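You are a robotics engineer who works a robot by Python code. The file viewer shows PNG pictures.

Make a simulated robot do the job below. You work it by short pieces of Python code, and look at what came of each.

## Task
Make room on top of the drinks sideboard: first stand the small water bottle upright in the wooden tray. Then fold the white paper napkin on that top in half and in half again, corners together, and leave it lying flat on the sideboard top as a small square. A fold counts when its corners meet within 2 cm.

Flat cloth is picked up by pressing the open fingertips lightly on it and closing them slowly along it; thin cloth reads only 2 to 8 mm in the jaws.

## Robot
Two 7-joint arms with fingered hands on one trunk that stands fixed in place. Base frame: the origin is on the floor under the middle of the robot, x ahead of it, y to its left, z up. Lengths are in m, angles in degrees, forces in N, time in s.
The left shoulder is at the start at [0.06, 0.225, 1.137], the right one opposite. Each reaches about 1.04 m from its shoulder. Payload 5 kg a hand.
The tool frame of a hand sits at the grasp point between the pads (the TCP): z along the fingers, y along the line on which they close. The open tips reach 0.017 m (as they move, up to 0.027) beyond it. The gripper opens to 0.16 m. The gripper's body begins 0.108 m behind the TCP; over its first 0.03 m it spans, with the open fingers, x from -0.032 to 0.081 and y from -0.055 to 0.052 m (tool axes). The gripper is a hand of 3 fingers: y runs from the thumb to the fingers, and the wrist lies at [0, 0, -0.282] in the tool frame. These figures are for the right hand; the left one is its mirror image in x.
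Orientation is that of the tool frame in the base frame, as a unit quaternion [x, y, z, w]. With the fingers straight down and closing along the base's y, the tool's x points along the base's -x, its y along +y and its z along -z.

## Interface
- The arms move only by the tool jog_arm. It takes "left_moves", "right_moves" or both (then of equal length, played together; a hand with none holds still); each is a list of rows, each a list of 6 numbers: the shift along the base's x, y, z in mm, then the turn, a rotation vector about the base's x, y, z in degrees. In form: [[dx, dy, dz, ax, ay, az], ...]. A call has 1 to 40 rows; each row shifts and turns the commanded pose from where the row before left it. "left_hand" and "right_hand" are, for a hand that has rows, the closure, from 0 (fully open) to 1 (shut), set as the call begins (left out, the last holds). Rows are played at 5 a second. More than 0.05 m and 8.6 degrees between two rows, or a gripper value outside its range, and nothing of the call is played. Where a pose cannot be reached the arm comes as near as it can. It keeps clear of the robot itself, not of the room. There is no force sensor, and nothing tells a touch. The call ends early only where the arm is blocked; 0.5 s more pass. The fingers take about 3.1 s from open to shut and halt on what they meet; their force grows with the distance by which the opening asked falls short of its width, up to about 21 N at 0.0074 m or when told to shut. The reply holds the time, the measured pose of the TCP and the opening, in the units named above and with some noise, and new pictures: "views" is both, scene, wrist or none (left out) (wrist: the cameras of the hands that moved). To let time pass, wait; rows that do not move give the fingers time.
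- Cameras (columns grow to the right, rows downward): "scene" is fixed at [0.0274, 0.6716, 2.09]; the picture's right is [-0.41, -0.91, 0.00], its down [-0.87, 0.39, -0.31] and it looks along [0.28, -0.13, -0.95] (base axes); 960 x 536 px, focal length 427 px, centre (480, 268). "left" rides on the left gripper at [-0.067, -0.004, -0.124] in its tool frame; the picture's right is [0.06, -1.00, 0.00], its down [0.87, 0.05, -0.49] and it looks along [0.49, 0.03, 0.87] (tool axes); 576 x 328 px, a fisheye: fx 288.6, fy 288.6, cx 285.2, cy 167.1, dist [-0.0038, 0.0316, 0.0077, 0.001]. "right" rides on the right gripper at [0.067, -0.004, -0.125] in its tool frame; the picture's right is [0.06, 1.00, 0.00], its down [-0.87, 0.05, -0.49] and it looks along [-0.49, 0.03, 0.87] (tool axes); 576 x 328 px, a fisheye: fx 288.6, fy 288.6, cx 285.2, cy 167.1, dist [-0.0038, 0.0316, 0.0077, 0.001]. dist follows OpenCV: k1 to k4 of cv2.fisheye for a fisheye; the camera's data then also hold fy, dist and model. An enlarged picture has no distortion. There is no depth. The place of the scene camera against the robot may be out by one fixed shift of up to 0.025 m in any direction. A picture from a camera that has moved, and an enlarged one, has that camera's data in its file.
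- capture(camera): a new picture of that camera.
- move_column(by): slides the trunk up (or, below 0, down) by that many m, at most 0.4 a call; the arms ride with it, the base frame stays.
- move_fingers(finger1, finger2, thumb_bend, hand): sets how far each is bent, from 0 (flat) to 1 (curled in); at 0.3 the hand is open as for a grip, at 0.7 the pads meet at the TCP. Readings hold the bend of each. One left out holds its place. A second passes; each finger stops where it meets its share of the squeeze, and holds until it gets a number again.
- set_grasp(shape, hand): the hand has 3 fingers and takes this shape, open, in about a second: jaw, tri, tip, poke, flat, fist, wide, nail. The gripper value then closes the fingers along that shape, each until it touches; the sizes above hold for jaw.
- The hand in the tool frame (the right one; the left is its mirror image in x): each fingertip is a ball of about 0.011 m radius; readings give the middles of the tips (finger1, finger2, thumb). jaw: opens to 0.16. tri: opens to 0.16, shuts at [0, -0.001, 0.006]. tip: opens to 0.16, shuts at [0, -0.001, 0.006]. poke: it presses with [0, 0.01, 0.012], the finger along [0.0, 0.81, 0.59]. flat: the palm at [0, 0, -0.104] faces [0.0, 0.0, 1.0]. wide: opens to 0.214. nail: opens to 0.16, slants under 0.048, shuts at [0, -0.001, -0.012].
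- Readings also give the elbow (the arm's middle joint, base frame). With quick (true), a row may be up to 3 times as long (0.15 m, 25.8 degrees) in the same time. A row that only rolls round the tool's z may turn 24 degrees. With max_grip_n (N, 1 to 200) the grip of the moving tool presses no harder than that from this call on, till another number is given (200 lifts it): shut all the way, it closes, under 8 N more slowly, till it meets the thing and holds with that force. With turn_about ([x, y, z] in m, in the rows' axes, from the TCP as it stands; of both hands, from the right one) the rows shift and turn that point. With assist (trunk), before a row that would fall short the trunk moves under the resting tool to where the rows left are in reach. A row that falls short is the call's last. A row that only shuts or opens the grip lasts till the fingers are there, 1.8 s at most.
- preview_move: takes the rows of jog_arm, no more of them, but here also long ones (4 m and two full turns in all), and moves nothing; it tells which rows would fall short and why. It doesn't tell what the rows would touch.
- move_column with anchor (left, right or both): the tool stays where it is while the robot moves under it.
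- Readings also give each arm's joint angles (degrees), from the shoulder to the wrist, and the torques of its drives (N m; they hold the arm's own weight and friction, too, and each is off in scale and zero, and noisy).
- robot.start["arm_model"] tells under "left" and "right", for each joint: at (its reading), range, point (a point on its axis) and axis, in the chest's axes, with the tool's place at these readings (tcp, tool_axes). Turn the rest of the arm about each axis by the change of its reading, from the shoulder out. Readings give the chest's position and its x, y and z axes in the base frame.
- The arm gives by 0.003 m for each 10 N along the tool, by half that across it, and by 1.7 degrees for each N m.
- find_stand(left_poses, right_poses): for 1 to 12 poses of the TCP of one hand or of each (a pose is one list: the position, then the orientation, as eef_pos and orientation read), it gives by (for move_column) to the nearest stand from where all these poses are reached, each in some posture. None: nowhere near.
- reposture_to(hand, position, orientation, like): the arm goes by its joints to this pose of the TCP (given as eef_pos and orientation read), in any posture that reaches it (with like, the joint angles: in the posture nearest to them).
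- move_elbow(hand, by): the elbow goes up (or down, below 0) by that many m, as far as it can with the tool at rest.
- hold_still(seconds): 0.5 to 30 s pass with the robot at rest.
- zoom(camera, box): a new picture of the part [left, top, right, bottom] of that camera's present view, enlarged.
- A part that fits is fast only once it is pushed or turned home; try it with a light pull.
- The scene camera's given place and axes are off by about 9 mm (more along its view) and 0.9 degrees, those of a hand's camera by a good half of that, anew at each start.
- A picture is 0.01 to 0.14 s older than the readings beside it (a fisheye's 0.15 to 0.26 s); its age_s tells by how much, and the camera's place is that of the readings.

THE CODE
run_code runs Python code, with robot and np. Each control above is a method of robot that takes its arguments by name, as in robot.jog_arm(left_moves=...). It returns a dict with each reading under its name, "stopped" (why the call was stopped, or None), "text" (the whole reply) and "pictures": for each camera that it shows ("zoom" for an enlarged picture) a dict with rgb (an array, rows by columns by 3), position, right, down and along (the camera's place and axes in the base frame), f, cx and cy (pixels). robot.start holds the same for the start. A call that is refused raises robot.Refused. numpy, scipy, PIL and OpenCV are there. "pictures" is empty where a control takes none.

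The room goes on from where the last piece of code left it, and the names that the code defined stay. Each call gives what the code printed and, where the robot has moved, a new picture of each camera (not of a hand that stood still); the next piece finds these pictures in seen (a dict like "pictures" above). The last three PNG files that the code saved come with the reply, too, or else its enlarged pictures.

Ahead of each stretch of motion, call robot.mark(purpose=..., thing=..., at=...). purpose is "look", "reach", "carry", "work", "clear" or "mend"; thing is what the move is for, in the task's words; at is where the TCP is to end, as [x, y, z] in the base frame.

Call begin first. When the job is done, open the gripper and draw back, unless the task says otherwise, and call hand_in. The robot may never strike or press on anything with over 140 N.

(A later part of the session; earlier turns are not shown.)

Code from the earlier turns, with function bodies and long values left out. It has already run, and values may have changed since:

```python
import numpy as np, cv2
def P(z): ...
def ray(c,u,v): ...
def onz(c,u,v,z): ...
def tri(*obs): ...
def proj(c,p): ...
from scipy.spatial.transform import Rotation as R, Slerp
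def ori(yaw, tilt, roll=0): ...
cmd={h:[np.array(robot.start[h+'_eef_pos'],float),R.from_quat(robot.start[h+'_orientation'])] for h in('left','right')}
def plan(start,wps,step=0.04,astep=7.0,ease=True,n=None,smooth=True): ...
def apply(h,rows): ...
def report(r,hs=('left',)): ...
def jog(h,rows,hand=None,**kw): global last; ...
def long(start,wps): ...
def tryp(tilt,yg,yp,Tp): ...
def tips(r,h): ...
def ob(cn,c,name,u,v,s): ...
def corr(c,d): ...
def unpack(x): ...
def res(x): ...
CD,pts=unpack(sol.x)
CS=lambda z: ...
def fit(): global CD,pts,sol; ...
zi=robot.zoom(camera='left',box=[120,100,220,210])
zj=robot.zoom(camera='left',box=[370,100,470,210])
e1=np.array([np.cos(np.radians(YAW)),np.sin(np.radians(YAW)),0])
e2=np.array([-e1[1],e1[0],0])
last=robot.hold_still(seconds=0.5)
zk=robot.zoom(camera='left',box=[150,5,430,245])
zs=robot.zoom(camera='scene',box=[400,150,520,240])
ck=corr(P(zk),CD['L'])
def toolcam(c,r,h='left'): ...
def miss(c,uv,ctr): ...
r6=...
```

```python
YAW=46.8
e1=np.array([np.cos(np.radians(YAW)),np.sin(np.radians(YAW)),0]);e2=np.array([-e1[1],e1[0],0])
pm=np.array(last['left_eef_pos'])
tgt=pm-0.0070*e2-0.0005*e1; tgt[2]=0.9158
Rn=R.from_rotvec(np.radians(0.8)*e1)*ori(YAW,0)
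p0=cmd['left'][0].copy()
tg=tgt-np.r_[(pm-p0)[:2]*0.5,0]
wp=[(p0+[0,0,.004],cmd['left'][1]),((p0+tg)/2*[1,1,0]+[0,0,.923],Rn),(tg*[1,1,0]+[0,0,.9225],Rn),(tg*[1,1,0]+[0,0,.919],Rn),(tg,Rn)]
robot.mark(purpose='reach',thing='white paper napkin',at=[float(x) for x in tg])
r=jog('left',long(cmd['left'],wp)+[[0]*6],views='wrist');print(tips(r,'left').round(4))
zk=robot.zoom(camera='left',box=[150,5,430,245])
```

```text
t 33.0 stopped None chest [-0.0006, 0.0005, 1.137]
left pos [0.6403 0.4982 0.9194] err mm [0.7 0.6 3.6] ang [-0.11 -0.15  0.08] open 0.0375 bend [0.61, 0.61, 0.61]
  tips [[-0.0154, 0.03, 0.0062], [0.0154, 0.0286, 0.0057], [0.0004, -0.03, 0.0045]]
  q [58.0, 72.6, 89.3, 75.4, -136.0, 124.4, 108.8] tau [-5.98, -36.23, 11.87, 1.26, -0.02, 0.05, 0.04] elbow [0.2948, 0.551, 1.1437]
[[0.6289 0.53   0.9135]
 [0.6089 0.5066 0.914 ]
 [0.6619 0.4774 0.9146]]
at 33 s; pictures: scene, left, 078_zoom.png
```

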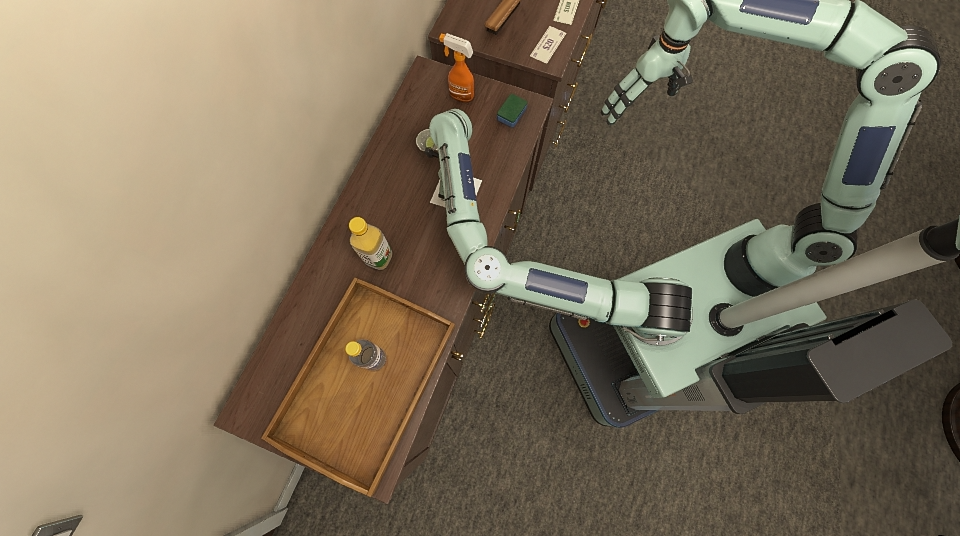

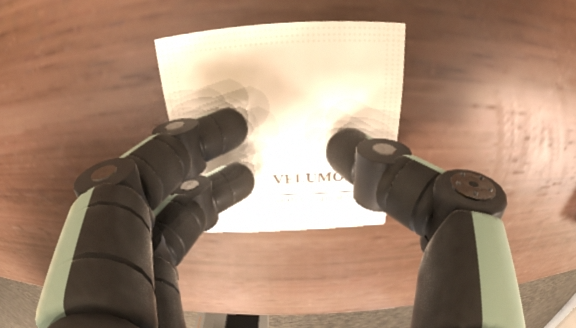

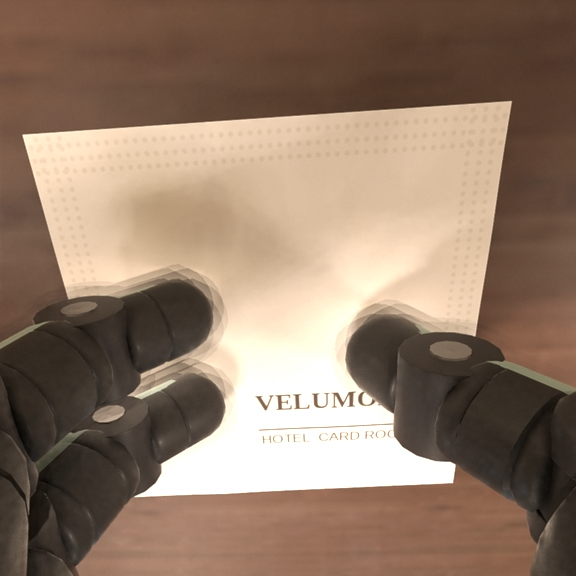

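```python
ck=P(zk)
q=[onz(ck,*p,0.902) for p in [(22.5,134),(512,101),(453.5,483),(128,497.5)]]
c=np.mean(q,0);print(c.round(4),'off',((c-last['left_eef_pos'])@e1).round(4),((c-last['left_eef_pos'])@e2).round(4))
robot.mark(purpose='work',thing='white paper napkin',at=[float(x) for x in cmd['left'][0]])
r=jog('left',[[0]*6]*4,hand=0.89,max_grip_n=7,views='wrist');print(tips(r,'left').round(4))
zk=robot.zoom(camera='left',box=[150,5,430,245])
```

```text
[0.6417 0.5    0.902 ] off 0.0023 0.0002
t 34.3 stopped None chest [-0.0004, 0.0007, 1.1369]
left pos [0.6388 0.4978 0.9175] err mm [-0.8  0.2  1.7] ang [-0.11 -0.15  0.08] open 0.019 bend [0.68, 0.68, 0.66]
  tips [[-0.0154, 0.0148, 0.0038], [0.0153, 0.016, 0.0047], [-0.0001, -0.0165, 0.0032]]
  q [58.1, 72.7, 89.2, 75.5, -136.0, 124.4, 108.9] tau [-7.14, -37.69, 12.37, 0.62, -0.14, 0.26, -0.01] elbow [0.2971, 0.5526, 1.1406]
[[0.6385 0.5192 0.9139]
 [0.6166 0.4976 0.913 ]
 [0.6509 0.4866 0.9141]]
at 34 s; pictures: scene, left, 081_zoom.png
```

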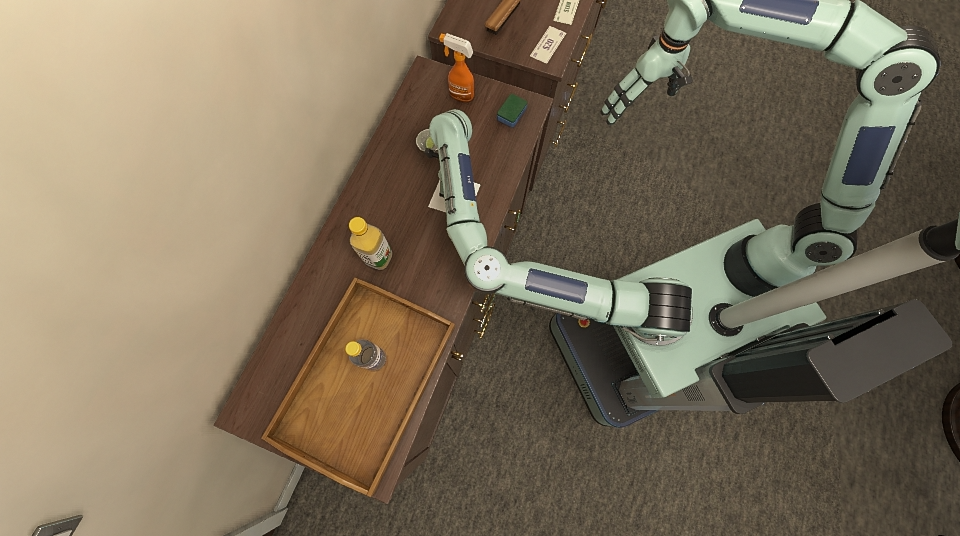

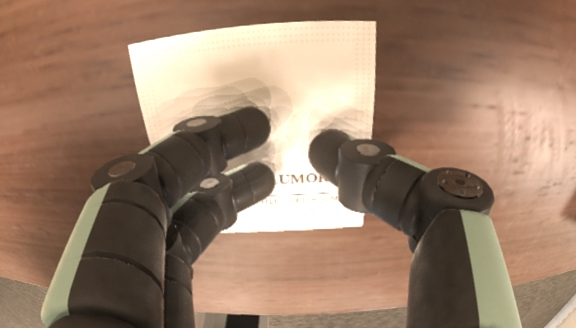

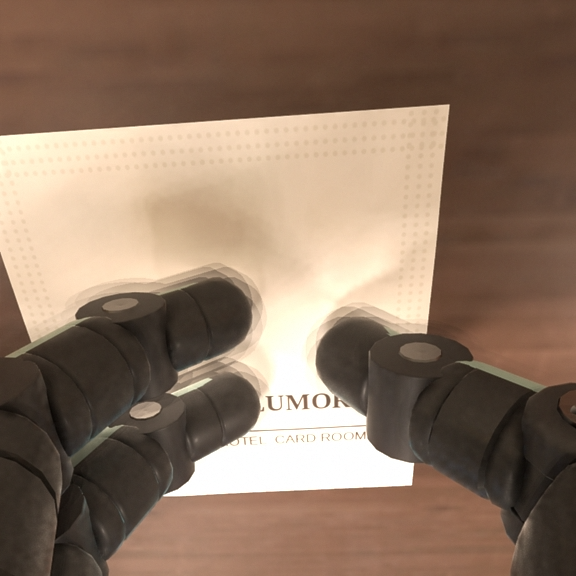

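```python
ck=P(zk);cf=seen['left']
q=[onz(cf,128.5,44.5,0.902),onz(ck,450,104.5,0.902),onz(ck,412.5,486,0.902)]
c=(q[0]+q[2])/2;d=q[1]-q[2];d2=q[0]-q[1]
print(np.round(q,4),c.round(4),np.linalg.norm(d),np.linalg.norm(d2),np.degrees(np.arctan2(d[1],d[0])),np.degrees(np.arctan2(d2[1],d2[0]))-90,'off',((c-last['left_eef_pos'])@e1).round(4),((c-last['left_eef_pos'])@e2).round(4))
AM=robot.start['arm_model']
def fk(h,qs,chest):
    m=AM[h];Rr=R.identity();t=np.zeros(3);ax=[];pt=[]
    for a0,p,a,qq in zip(m['at'],m['point'],m['axis'],qs):
        p=Rr.apply(p)+t;a=Rr.apply(a);ax.append(a);pt.append(p+chest)
        Q=R.from_rotvec(np.radians(qq-a0)*a/np.linalg.norm(a));Rr=Q*Rr;t=Q.apply(t-p)+p
    tcp=Rr.apply(m['tcp'])+t+chest
    return tcp,np.array([np.cross(a,tcp-p) for a,p in zip(ax,pt)]),np.array(pt)
tcp,J,pt=fk('left',last['left_joint angles'],np.array(last['chest position']));print(tcp,J.round(3))
```

```text
[[0.6282 0.5994 0.902 ]
 [0.7188 0.5137 0.902 ]
 [0.6337 0.4231 0.902 ]] [0.631  0.5112 0.902 ] 0.1242771982458145 0.12462407476120936 46.81357921689312 46.59766592956714 off 0.0044 0.0149
[0.63904668 0.49800159 0.91823604] [[-0.331  0.544 -0.199]
 [-0.059 -0.291 -0.519]
 [ 0.189 -0.111  0.363]
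 [-0.035 -0.306  0.021]
 [-0.075 -0.267 -0.001]
 [-0.216 -0.114  0.002]
 [ 0.    -0.    -0.   ]]
at 34 s; pictures: none, as the robot has not moved
```

```python
tg=np.array([0.6295,0.5110,0.9115]);Rn=R.from_rotvec(np.radians(0.5)*e1)*ori(46.7,0)
robot.mark(purpose='mend',thing='white paper napkin',at=[float(x) for x in tg])
r=jog('left',[[0,0,7,0,0,0],[0,0,4,0,0,0]])
p0=cmd['left'][0].copy()
wp=[((p0+tg)/2*[1,1,0]+[0,0,.929],Rn),(tg*[1,1,0]+[0,0,.929],Rn),(tg*[1,1,0]+[0,0,.928],Rn),(tg*[1,1,0]+[0,0,.927],Rn),(tg*[1,1,0]+[0,0,.925],Rn),(tg*[1,1,0]+[0,0,.921],Rn),(tg*[1,1,0]+[0,0,.917],Rn),(tg*[1,1,0]+[0,0,.914],Rn),(tg,Rn)]
r=jog('left',long(cmd['left'],wp)+[[0]*6],hand=0.64,max_grip_n=200,views='wrist');print(tips(r,'left').round(4))
zk=robot.zoom(camera='left',box=[130,5,450,245])
```

```text
t 35.2 stopped None chest [-0.0004, 0.0009, 1.1369]
left pos [0.6397 0.4986 0.9268] err mm [0.1 1.  0. ] ang [-0.1   0.11 -0.03] open 0.0174 bend [0.66, 0.66, 0.65]
  tips [[-0.0146, 0.0185, 0.0064], [0.0146, 0.0196, 0.007], [0.0, -0.0221, 0.0059]]
  q [57.9, 71.5, 89.1, 75.4, -135.4, 125.0, 108.7] tau [-7.69, -38.79, 13.78, 0.58, 0.03, 0.07, -0.02] elbow [0.2958, 0.5506, 1.1505]
t 37.2 stopped None chest [-0.001, 0.0003, 1.1371]
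left pos [0.6296 0.512  0.9185] err mm [0.1 1.  7. ] ang [ 0.06 -0.44  0.07] open 0.0579 bend [0.56, 0.56, 0.55]
  tips [[-0.0148, 0.039, 0.006], [0.0154, 0.0388, 0.0061], [-0.0006, -0.0408, 0.0052]]
  q [60.4, 71.9, 89.5, 76.9, -134.7, 123.1, 108.8] tau [-4.76, -29.68, 8.23, 1.6, 0.31, 0.46, 0.06] elbow [0.2838, 0.5615, 1.1448]
[[0.6113 0.5495 0.9127]
 [0.5908 0.5274 0.9125]
 [0.6597 0.4845 0.9131]]
at 37 s; pictures: scene, left, 085_zoom.png
```

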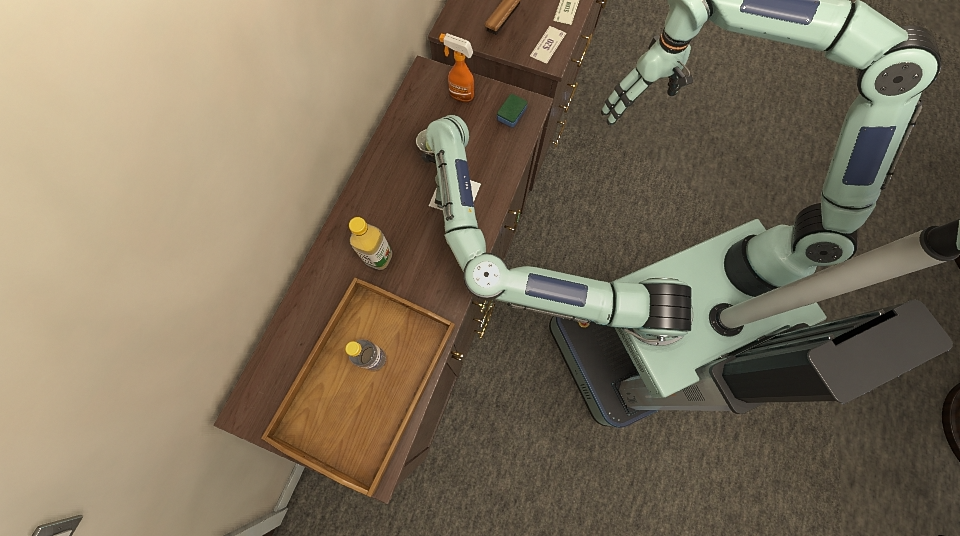

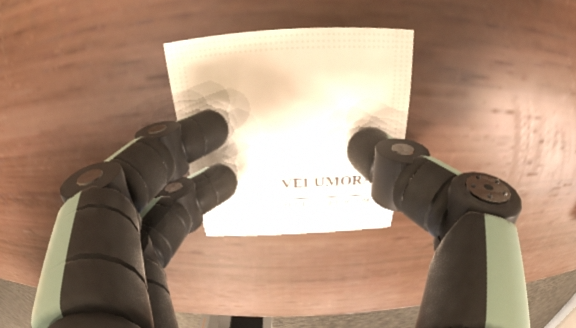

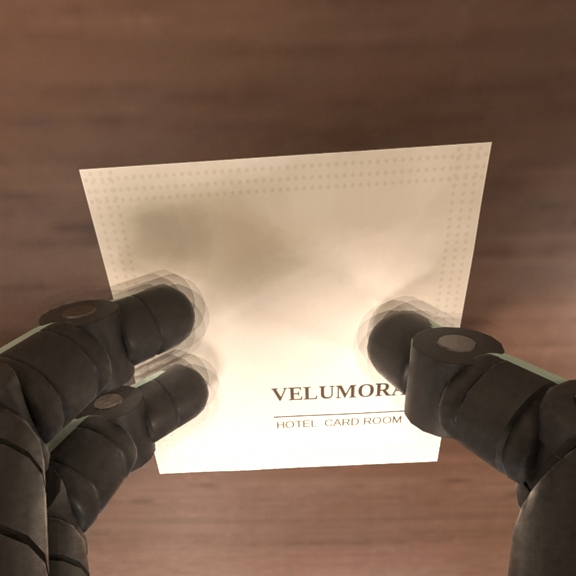

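```python
ck=P(zk)
q=[onz(ck,*p,0.902) for p in [(79.5,169),(491.5,142),(438.5,461),(160,473.5)]]
c=np.mean(q,0);print(c.round(4),'off',((c-last['left_eef_pos'])@e1).round(4),((c-last['left_eef_pos'])@e2).round(4))
robot.mark(purpose='work',thing='white paper napkin',at=[float(x) for x in cmd['left'][0]])
r=jog('left',[[0,0,0.5,0,0,0]]*2+[[0]*6]*2,hand=0.76,views='wrist');print(tips(r,'left').round(4))
zk=robot.zoom(camera='left',box=[130,5,450,245])
```

```text
[0.6322 0.5079 0.902 ] off -0.0012 -0.0047
t 38.5 stopped None chest [-0.001, 0.0006, 1.1368]
left pos [0.628  0.5118 0.9163] err mm [-1.5  0.8  3.8] ang [ 0.02 -0.33  0.07] open 0.0375 bend [0.64, 0.64, 0.61]
  tips [[-0.0153, 0.0244, 0.0041], [0.015, 0.0253, 0.0042], [0.0002, -0.0232, 0.0004]]
  q [60.6, 72.1, 89.4, 77.1, -134.7, 123.0, 108.9] tau [-7.59, -33.68, 11.52, 0.86, 0.2, -0.02, 0.07] elbow [0.2818, 0.5583, 1.144]
[[0.6207 0.5397 0.9124]
 [0.5993 0.5182 0.9122]
 [0.6448 0.4958 0.9158]]
at 39 s; pictures: scene, left, 088_zoom.png
```

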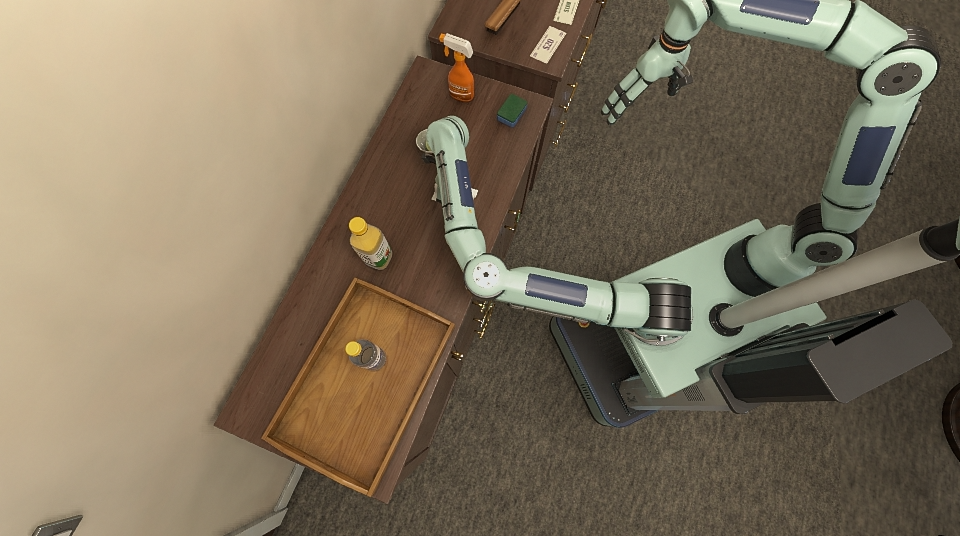

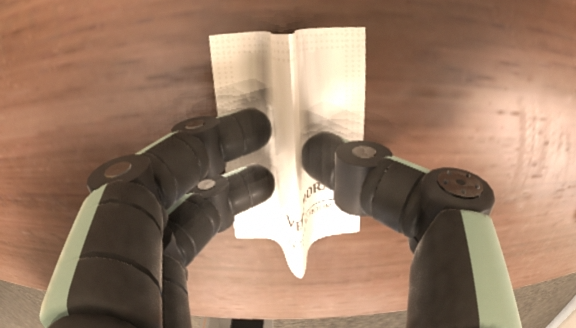

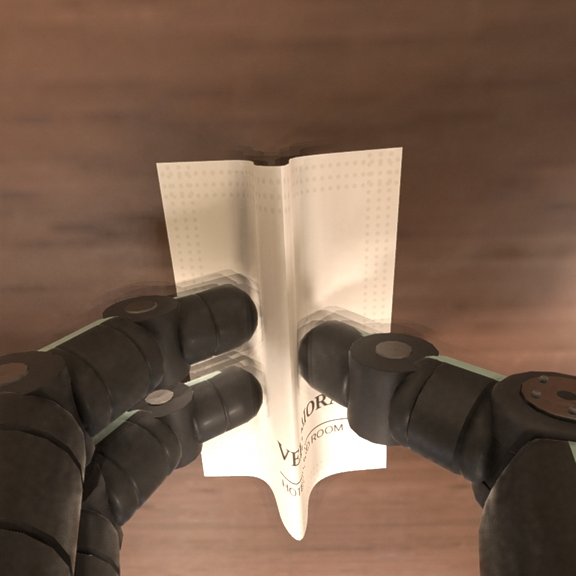

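```python
r=jog('left',[[0,0,1.5,0,0,0]]*3+[[0]*6]*3,hand=1.0,views='wrist');print(tips(r,'left').round(4))
zk=robot.zoom(camera='left',box=[150,5,430,315])
```

```text
t 40.7 stopped None chest [-0.0004, 0.0008, 1.1369]
left pos [0.6292 0.5105 0.919 ] err mm [-0.3 -0.5  2. ] ang [-0.03 -0.23  0.07] open 0.0054 bend [0.71, 0.71, 0.71]
  tips [[-0.0158, 0.007, 0.0038], [0.0147, 0.008, 0.0038], [0.0006, -0.0072, 0.0006]]
  q [60.3, 71.8, 89.2, 76.8, -134.5, 123.1, 108.9] tau [-7.33, -38.45, 13.57, 1.16, 0.04, 0.11, 0.03] elbow [0.2829, 0.5638, 1.1465]
[[0.6349 0.5268 0.9153]
 [0.6133 0.5053 0.9152]
 [0.634  0.5051 0.9184]]
at 41 s; pictures: scene, left, 091_zoom.png
```

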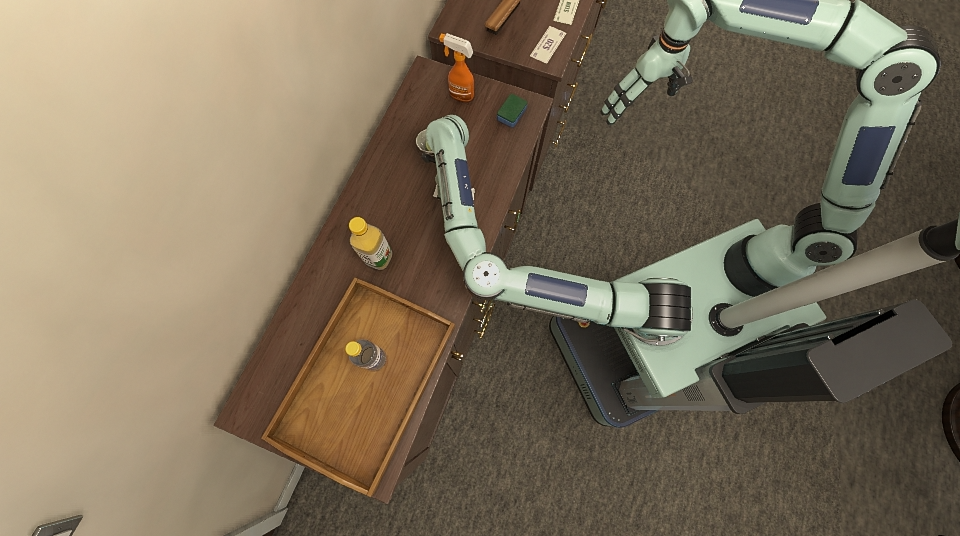

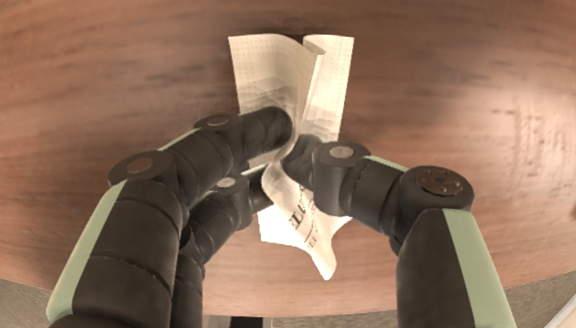

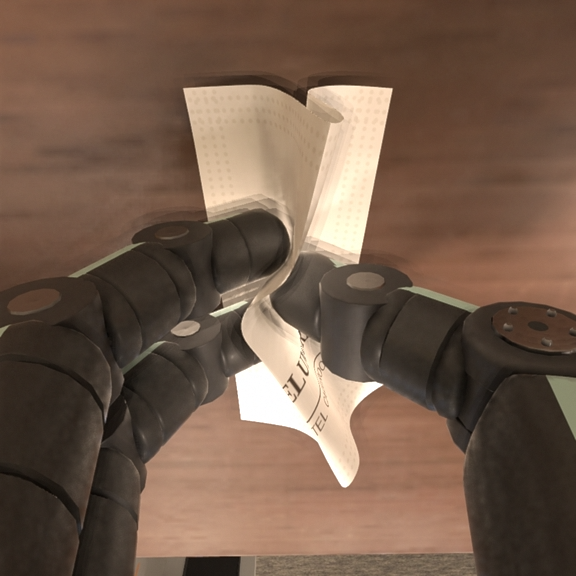

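```python
tg=cmd['left'][0]+[0,0,0.036]+0.015*e2
robot.mark(purpose='work',thing='white paper napkin',at=[float(x) for x in tg])
r=jog('left',plan(cmd['left'],[(tg,cmd['left'][1])],step=0.009),views='wrist');print(tips(r,'left').round(4))
zk=robot.zoom(camera='left',box=[150,5,430,315])
zr=robot.zoom(camera='right',box=[460,90,576,200])
zs=robot.zoom(camera='scene',box=[400,150,520,240])
```

```text
t 42.4 stopped None chest [-0.0004, -0.0014, 1.1342]
left pos [0.6185 0.5218 0.9536] err mm [-0.1  0.5  0.6] ang [-0.03 -0.23  0.07] open 0.0017 bend [0.71, 0.71, 0.72]
  tips [[-0.0146, 0.0082, 0.0051], [0.0145, 0.0084, 0.0051], [0.0, -0.0064, 0.0018]]
  q [61.4, 68.3, 90.6, 77.1, -133.0, 125.8, 106.5] tau [-7.56, -39.03, 13.55, 0.11, 0.1, 0.2, -0.02] elbow [0.2722, 0.566, 1.1691]
[[0.6225 0.5381 0.9486]
 [0.6024 0.517  0.9485]
 [0.6232 0.5174 0.9518]]
at 42 s; pictures: scene, left, 094_zoom.png, 095_zoom.png, 096_zoom.png
```

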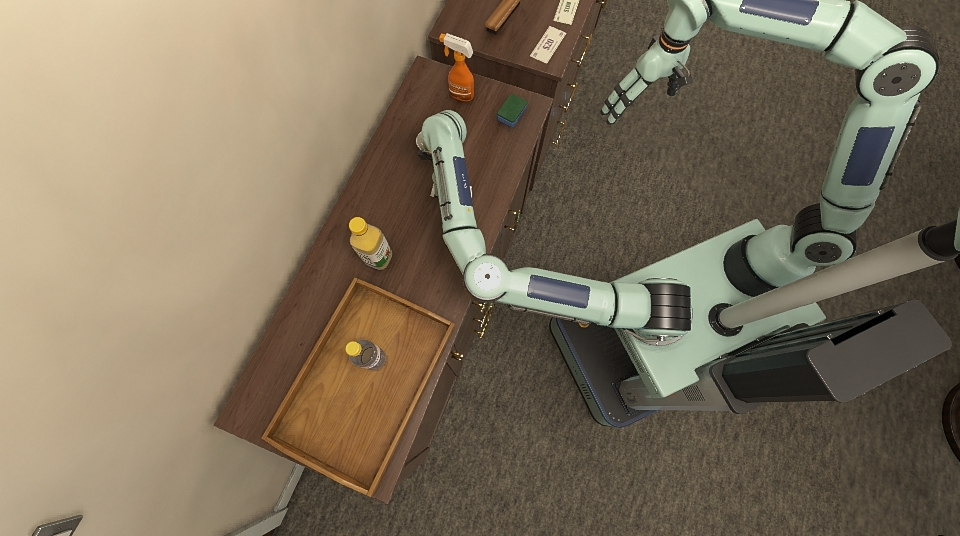

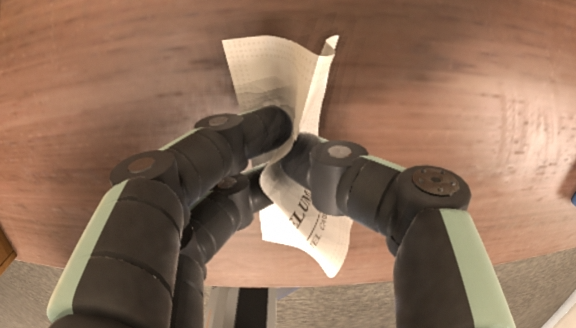

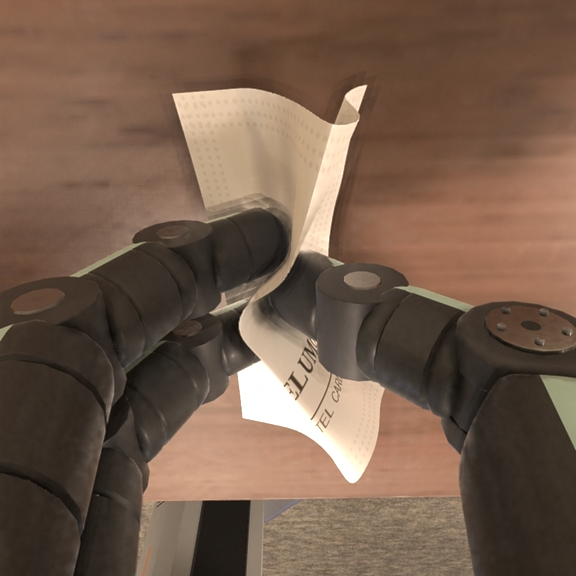

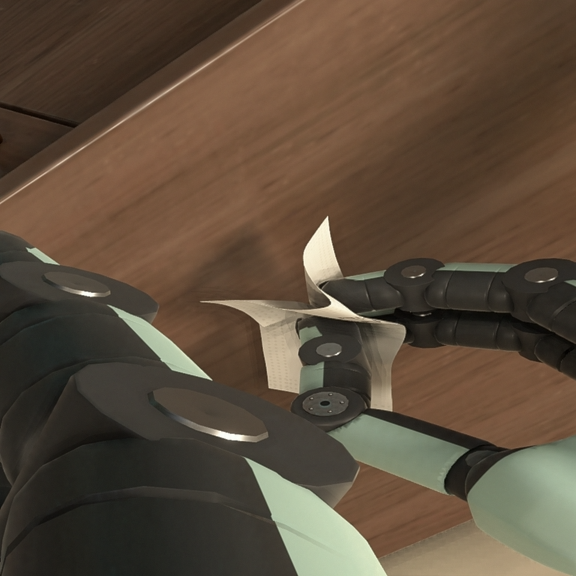

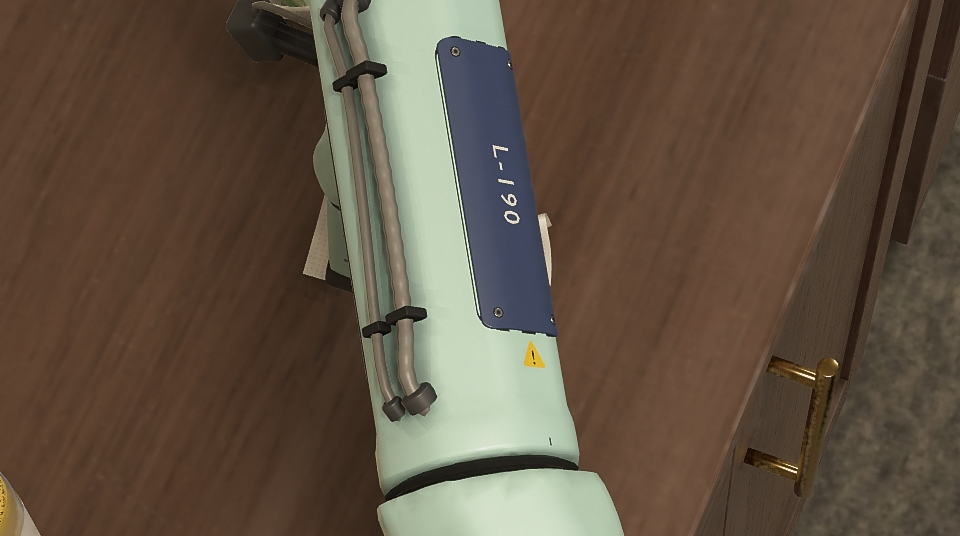

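```python
CD['L']=np.array([0.0003,0.0005,0.002,0,np.radians(0.15),np.radians(0.1)])
CLf=lambda z:corr(P(z),CD['L']);CRf=lambda z:corr(P(z),CD['R'])
pm=np.array(last['left_eef_pos'])
def loc(p): return np.array([(p-pm)@e1,(p-pm)@e2,p[2]-0.9])*1000
for n,a,b in (('C',(243,418),(328,216)),('A',(367,85),(269,388)),('apexN',(352,483),(405,327))):
    p,e=tri((CLf(zk),*a),(CRf(zr),*b));print(n,p,loc(p).round(1),e)
p,e=tri((CLf(zk),173,94),(CS(zs),303,274));print('D',p,loc(p).round(1),e)
p,e=tri((CRf(zr),201,301),(CS(zs),551,226));print('B?',p,loc(p).round(1),e)
for z in (.905,.91,.915,.92,.93): print(z,loc(onz(CRf(zr),201,301,z)).round(1))
```

```text
C [0.5589 0.483  0.9353] [-69.1  16.9  35.3] [0.0013, 0.0013]
A [0.681  0.5391 0.9169] [ 55.4 -33.7  16.9] [0.0002, 0.0002]
apexN [0.6027 0.4823 0.9963] [-39.6 -15.5  96.3] [0.0041, 0.0041]
D [0.6391 0.5809 0.9365] [57.2 25.4 36.5] [0.0005, 0.0005]
B? [0.6202 0.4529 0.9227] [-49.1 -48.4  22.7] [0.0006, 0.0006]
0.905 [-31.2 -40.    5. ]
0.91 [-36.4 -42.3  10. ]
0.915 [-41.7 -44.6  15. ]
0.92 [-46.9 -47.   20. ]
0.93 [-57.4 -51.6  30. ]
at 42 s; pictures: none, as the robot has not moved
```

```python
ct=toolcam(CLf(zk),last)
def onx(c,u,v,x):
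    o,d=ray(c,u,v);return o+d*(x-o[0])/d[0]
for n,uv,x in(('thumb DIP',(362,280),-0.012),('thumb PIP',(534,325),-0.014),('f1 DIP',(175,232),-0.027),('f1 PIP',(37,299),-0.029),('f2 DIP',(185,328),0.003)):
    print(n,onx(ct,*uv,x).round(4))
crt=toolcam(CRf(zr),last)
for n,uv,x in(('thumb DIP',(329,350),0.012),('thumb PIP',(324,403),0.014),('f2 DIP',(413,271),0.027),('f2 PIP',(542,275),0.029),('thumb MCP',(465,472),0.014)):
    print(n,onx(crt,*uv,x).round(4))
for uv in((350,313),(360,316),(370,319)):
    p,e=tri((CLf(zk),352,483),(CRf(zr),*uv));print(uv,loc(p).round(1),e)
zr2=robot.zoom(camera='right',box=[495,120,560,185])
```

```text
thumb DIP [-0.012  -0.0243 -0.0179]
thumb PIP [-0.014  -0.0547 -0.0466]
f1 DIP [-0.027   0.0242 -0.0138]
f1 PIP [-0.029   0.0421 -0.0516]
f2 DIP [ 0.003   0.0266 -0.0132]
thumb DIP [ 0.012  -0.0251 -0.0122]
thumb PIP [ 0.014  -0.0529 -0.0414]
f2 DIP [ 0.027   0.0256 -0.0053]
f2 PIP [ 0.029   0.0432 -0.0444]
thumb MCP [ 0.014  -0.05   -0.1049]
(350, 313) [-52.7 -21.5  83.9] [0.0002, 0.0002]
(360, 316) [-50.1 -20.4  86.3] [0.0005, 0.0005]
(370, 319) [-47.5 -19.4  88.7] [0.0012, 0.0012]
at 42 s; pictures: 098_zoom.png
```

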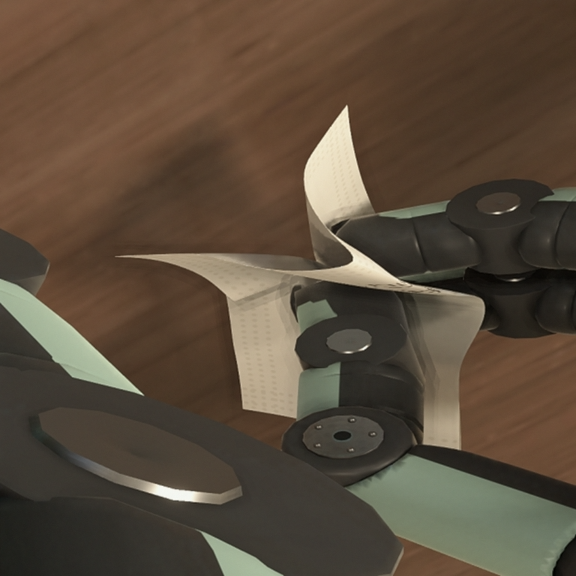

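```python
def lean(th,yaw=46.7):
    a=np.array([np.cos(np.radians(yaw)),np.sin(np.radians(yaw)),0])
    return R.from_rotvec(np.radians(th)*a)*ori(yaw,0)
E=np.array([0.615,0.515,0.922])
wA=[(E+0.065*e2+[0,0,0.043],lean(50))]
wB=[(E+0.035*e2+[0,0,0.018],lean(48)),(E,lean(38))]
rowsA=plan(cmd['left'],wA,step=0.02,astep=7)
rowsB=plan(wA[0],wB,step=0.010,astep=4)
print(len(rowsA),len(rowsB),robot.preview_move(left_moves=rowsA+rowsB)['text'])
print(robot.preview_move(left_moves=rowsA+rowsB+long(wB[-1],[(E-0.05*e2+[0,0,0.005],lean(30))]))['text'])
```

```text
10 10 every row is in reach
left fingertips at the last pose, as now bent (base frame): [[0.618, 0.533, 0.923], [0.597, 0.512, 0.924], [0.618, 0.513, 0.917]]
every row is in reach
left fingertips at the last pose, as now bent (base frame): [[0.655, 0.499, 0.927], [0.633, 0.478, 0.928], [0.655, 0.478, 0.922]]
at 42 s; pictures: scene
```

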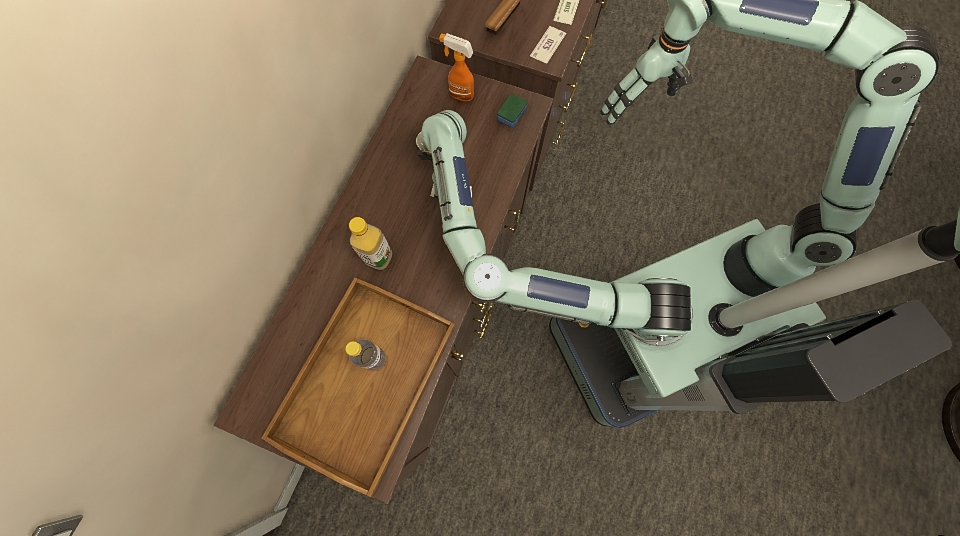

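```python
robot.mark(purpose='work',thing='white paper napkin',at=[float(x) for x in E])
r=jog('left',rowsA,views='wrist');print(tips(r,'left').round(4))
zk=robot.zoom(camera='left',box=[150,5,430,315])
zr=robot.zoom(camera='right',box=[490,90,576,180])
zs=robot.zoom(camera='scene',box=[400,160,520,250])
```

```text
t 44.9 stopped None chest [0.0002, 0.0007, 1.1371]
left pos [0.5686 0.5601 0.9662] err mm [1.  0.6 1.2] ang [-0.    0.01  0.1 ] open 0.0022 bend [0.71, 0.71, 0.72]
  tips [[-0.0146, 0.0082, 0.0051], [0.0145, 0.0084, 0.0051], [0.0, -0.0064, 0.0018]]
  q [28.3, 58.6, 29.7, 60.9, -132.7, 142.3, 89.7] tau [-9.17, -41.44, 6.77, -7.42, -0.65, 0.21, 0.0] elbow [0.3862, 0.4312, 1.2546]
[[0.5719 0.577  0.9692]
 [0.5519 0.5559 0.9694]
 [0.5706 0.5582 0.9601]]
at 45 s; pictures: scene, left, 103_zoom.png, 104_zoom.png, 105_zoom.png
```

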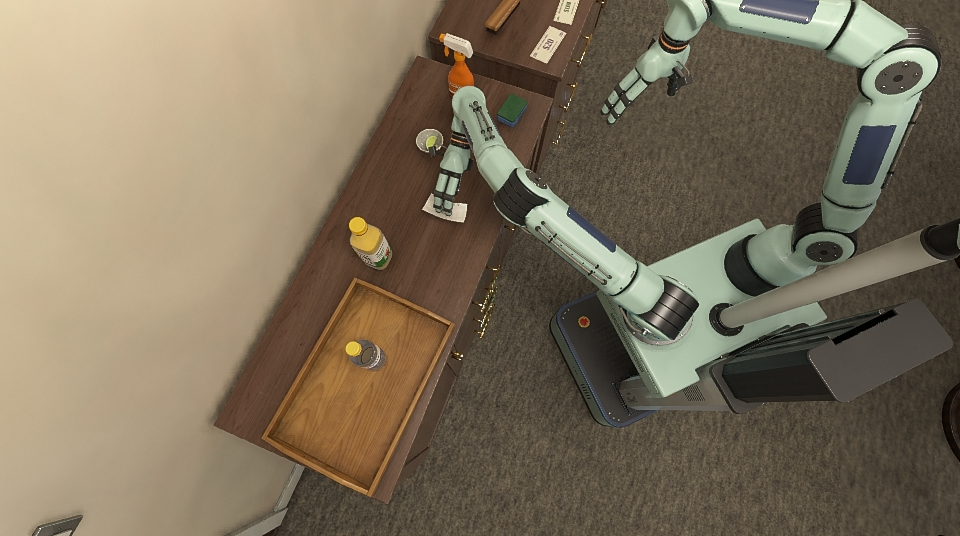

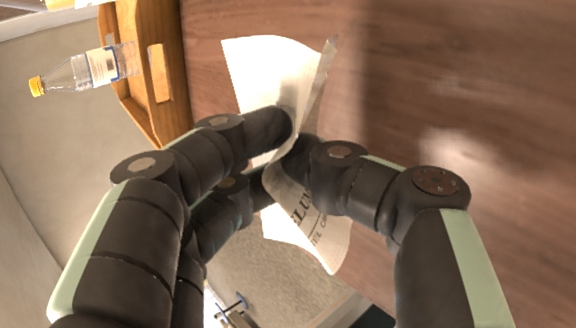

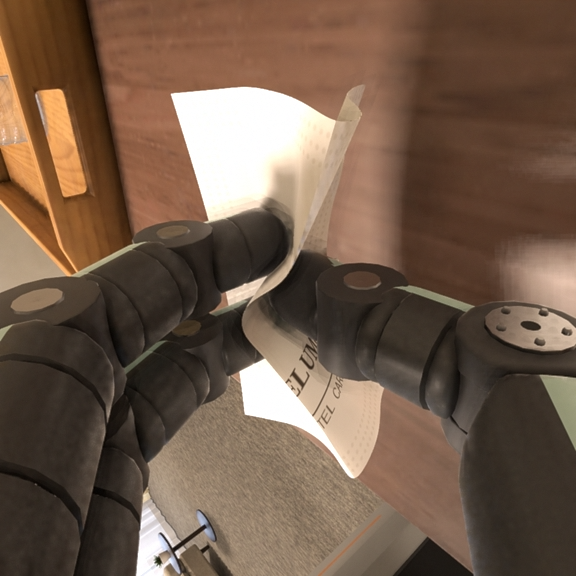

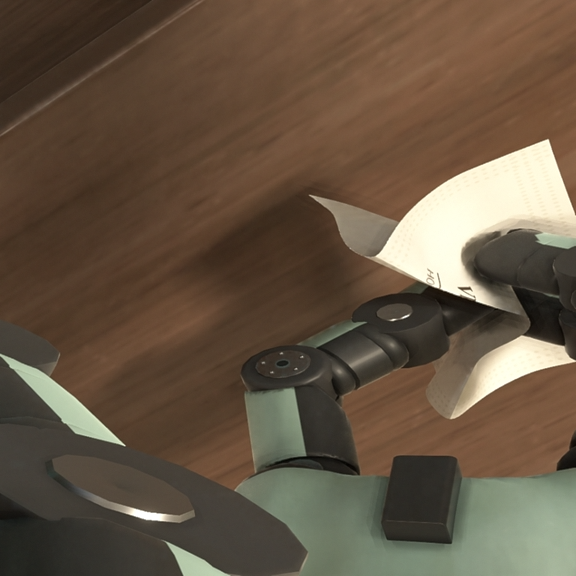

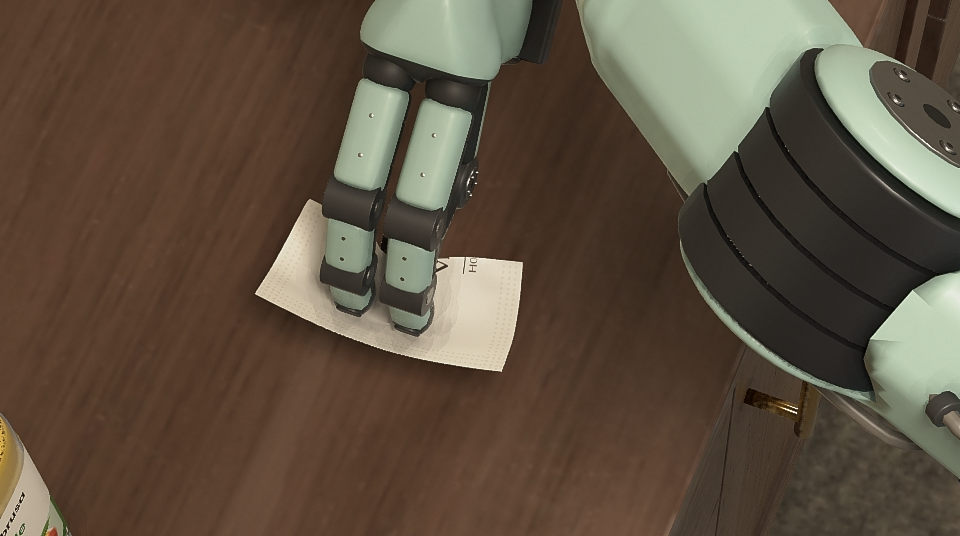

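```python
r=jog('left',rowsB,views='wrist');print(tips(r,'left').round(4))
zk=robot.zoom(camera='left',box=[150,5,430,315])
zr=robot.zoom(camera='right',box=[470,100,560,190])
zs=robot.zoom(camera='scene',box=[400,160,520,250])
```

```text
t 47.4 stopped None chest [0.0001, 0.0007, 1.1371]
left pos [0.6149 0.5162 0.922 ] err mm [-0.1  1.2  0. ] ang [-0.12  0.05  0.07] open 0.0013 bend [0.71, 0.71, 0.72]
  tips [[-0.0149, 0.0071, 0.0047], [0.0148, 0.0081, 0.0048], [0.0, -0.0064, 0.0018]]
  q [29.7, 63.8, 39.8, 56.0, -128.7, 135.1, 97.1] tau [-9.4, -41.95, 7.89, -6.12, -0.38, 0.31, 0.01] elbow [0.3968, 0.4309, 1.2276]
[[0.6189 0.5329 0.9226]
 [0.598  0.5118 0.9232]
 [0.6178 0.5135 0.9166]]
at 47 s; pictures: scene, left, 108_zoom.png, 109_zoom.png, 110_zoom.png
```

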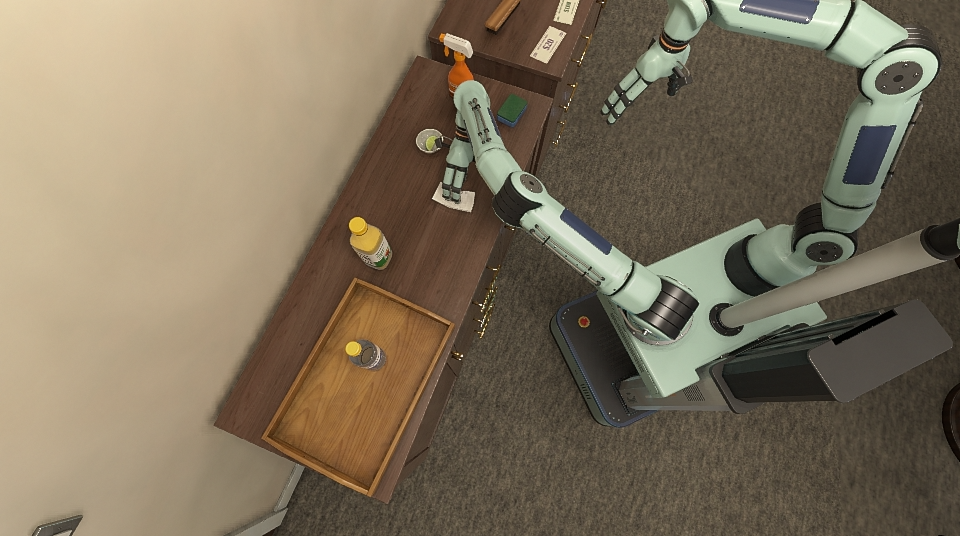

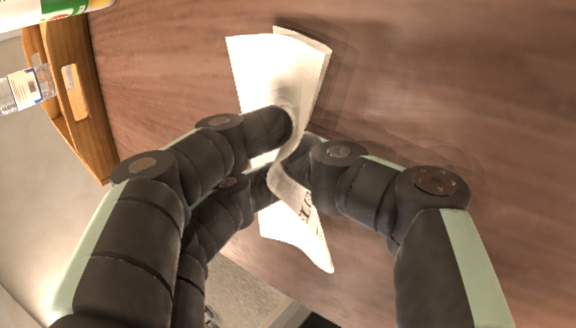

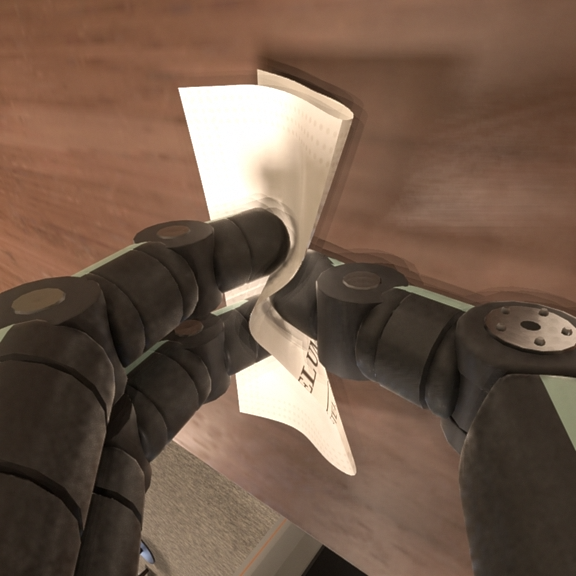

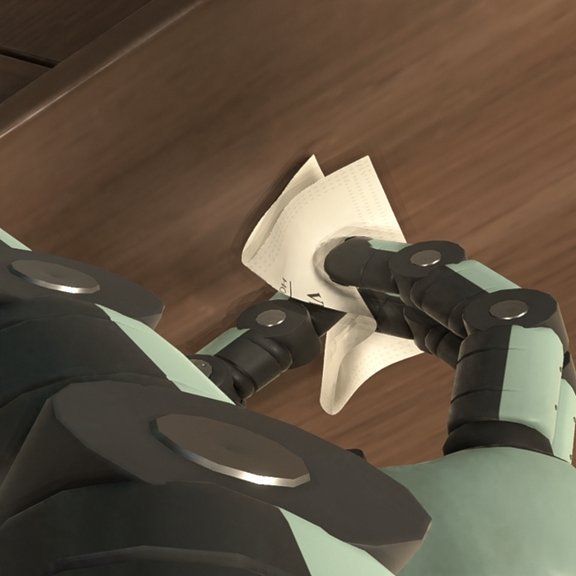

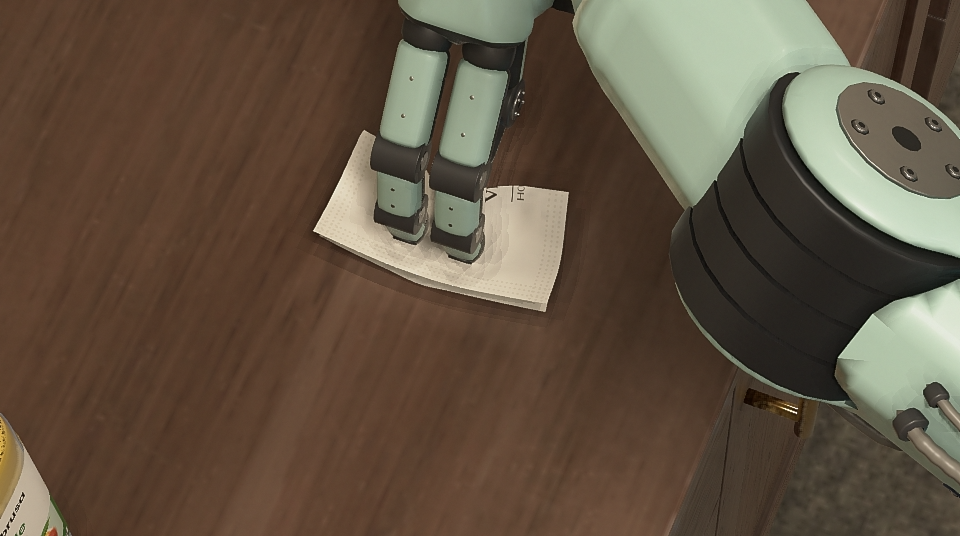

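```python
robot.mark(purpose='clear',thing='white paper napkin',at=[float(x) for x in E-0.04*e2+[0,0,0.006]])
r=jog('left',[[0,0,3,0,0,0],[0,0,2,0,0,0],[0]*6],hand=0.9,views='wrist');print(tips(r,'left').round(4))
zk=robot.zoom(camera='left',box=[150,5,430,315])
zr=robot.zoom(camera='right',box=[470,100,560,190])
zs=robot.zoom(camera='scene',box=[400,160,520,250])
```

```text
t 48.3 stopped None chest [0.0001, 0.0006, 1.1371]
left pos [0.6138 0.5171 0.9274] err mm [-1.2  2.1  0.4] ang [-0.12  0.05  0.07] open 0.0161 bend [0.66, 0.66, 0.66]
  tips [[-0.0148, 0.018, 0.0066], [0.0154, 0.0187, 0.0057], [0.0007, -0.0182, 0.003]]
  q [29.4, 63.4, 39.5, 55.9, -128.5, 135.3, 96.7] tau [-9.44, -41.82, 8.33, -5.4, -0.28, 0.32, 0.05] elbow [0.3975, 0.4257, 1.2262]
[[0.6106 0.5404 0.9332]
 [0.59   0.5184 0.9344]
 [0.6224 0.508  0.9138]]
at 48 s; pictures: scene, left, 113_zoom.png, 114_zoom.png, 115_zoom.png
```

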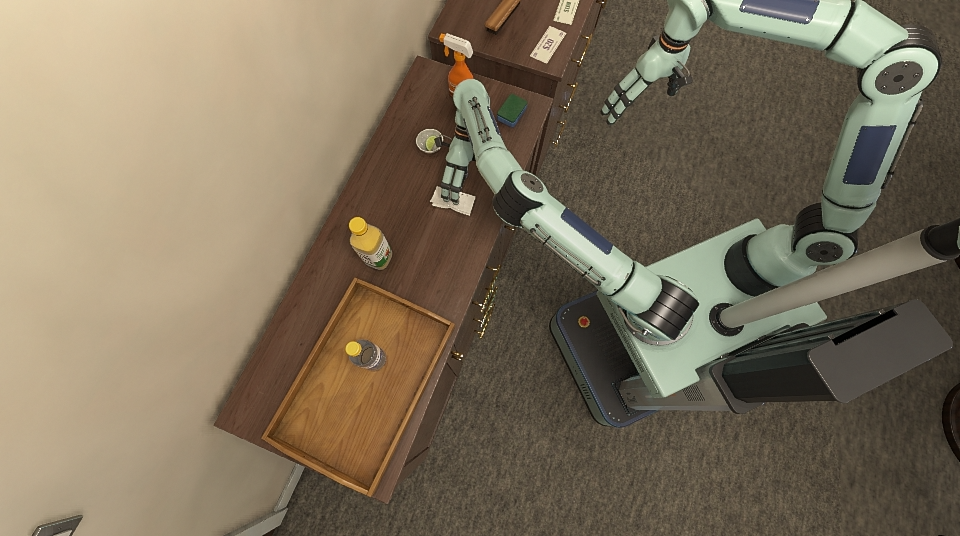

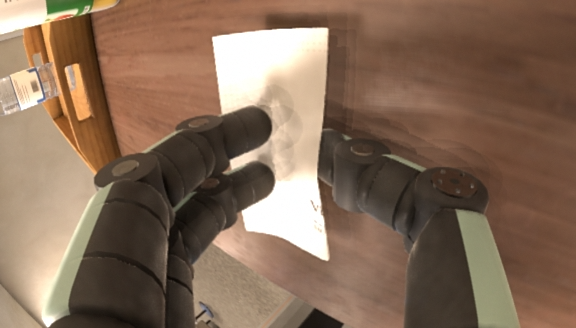

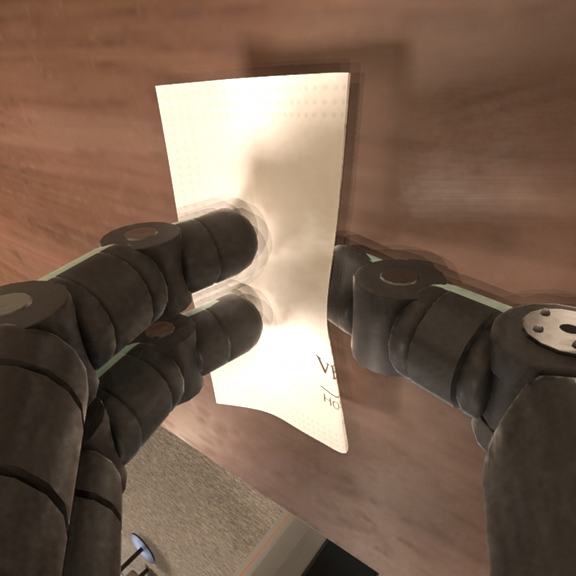

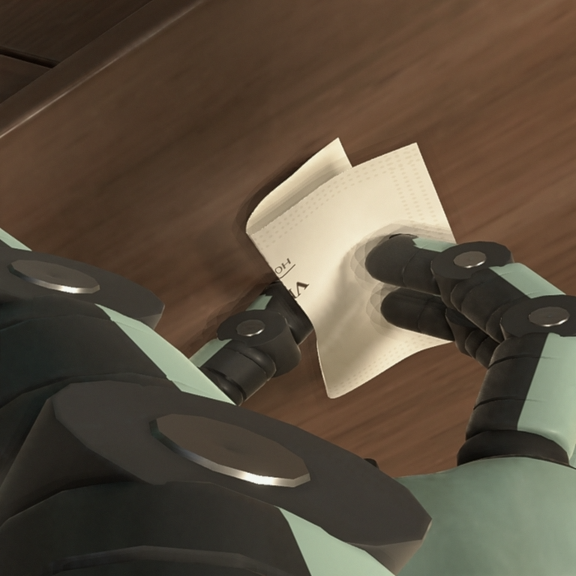

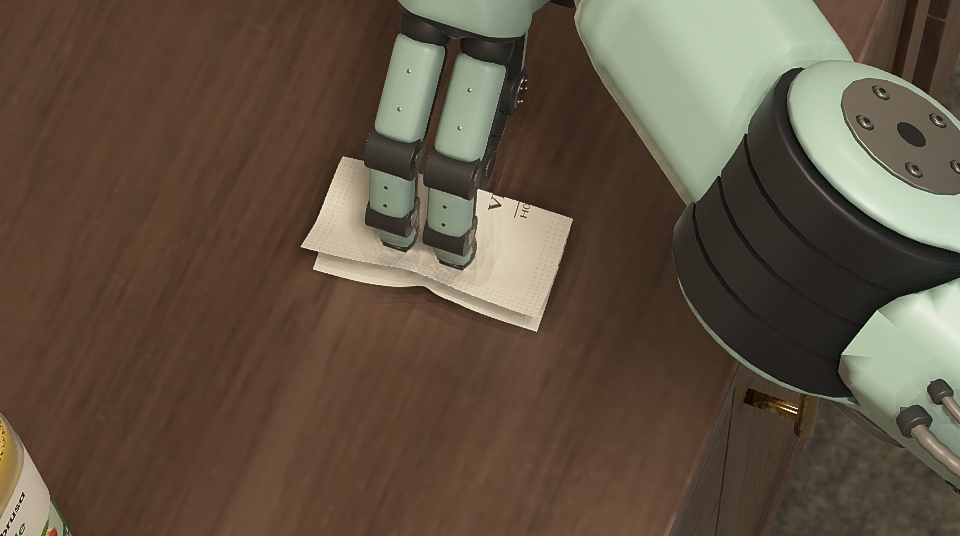

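```python
pm=np.array(last['left_eef_pos'])
def T3(n,l=None,r=None,s=None):
    o=[]
    if l:o.append((CLf(zk),*l))
    if r:o.append((CRf(zr),*r))
    if s:o.append((CS(zs),*s))
    p,e=tri(*o);print(n,p,loc(p).round(1),e);return p
T3('C',(217,403),(416,143),(530,316));T3('D',(155,85),None,(302,246));T3('B',None,(338,137),(537,331))
T3('apexN',(346,452),(247,230),(573,218));T3('apexF',(350,73),(331,398),(343,157))
print('A',loc(onz(CS(zs),314,269,0.902)).round(1))
print([loc(t).round(1) for t in tips(last,'left')])
```

```text
C [0.5445 0.4951 0.9264] [-63.5  35.5  26.4] [0.0015, 0.0022, 0.0021]
D [0.6271 0.5868 0.9286] [59.9 38.  28.6] [0.0003, 0.0003]
B [0.5496 0.4915 0.8962] [-62.6  29.3  -3.8] [0.0009, 0.0009]
apexN [0.5887 0.4534 0.9191] [-63.6 -25.3  19.1] [0.0018, 0.0025, 0.0023]
apexF [0.6717 0.5469 0.9157] [ 61.4 -21.8  15.7] [0.0014, 0.0014, 0.001]
A [56.9 36.4  2. ]
[array([14.8, 18.2, 33.2]), array([-15.4,  18.3,  34.4]), array([ -0.7, -12.5,  13.8])]
at 48 s; pictures: none, as the robot has not moved
```

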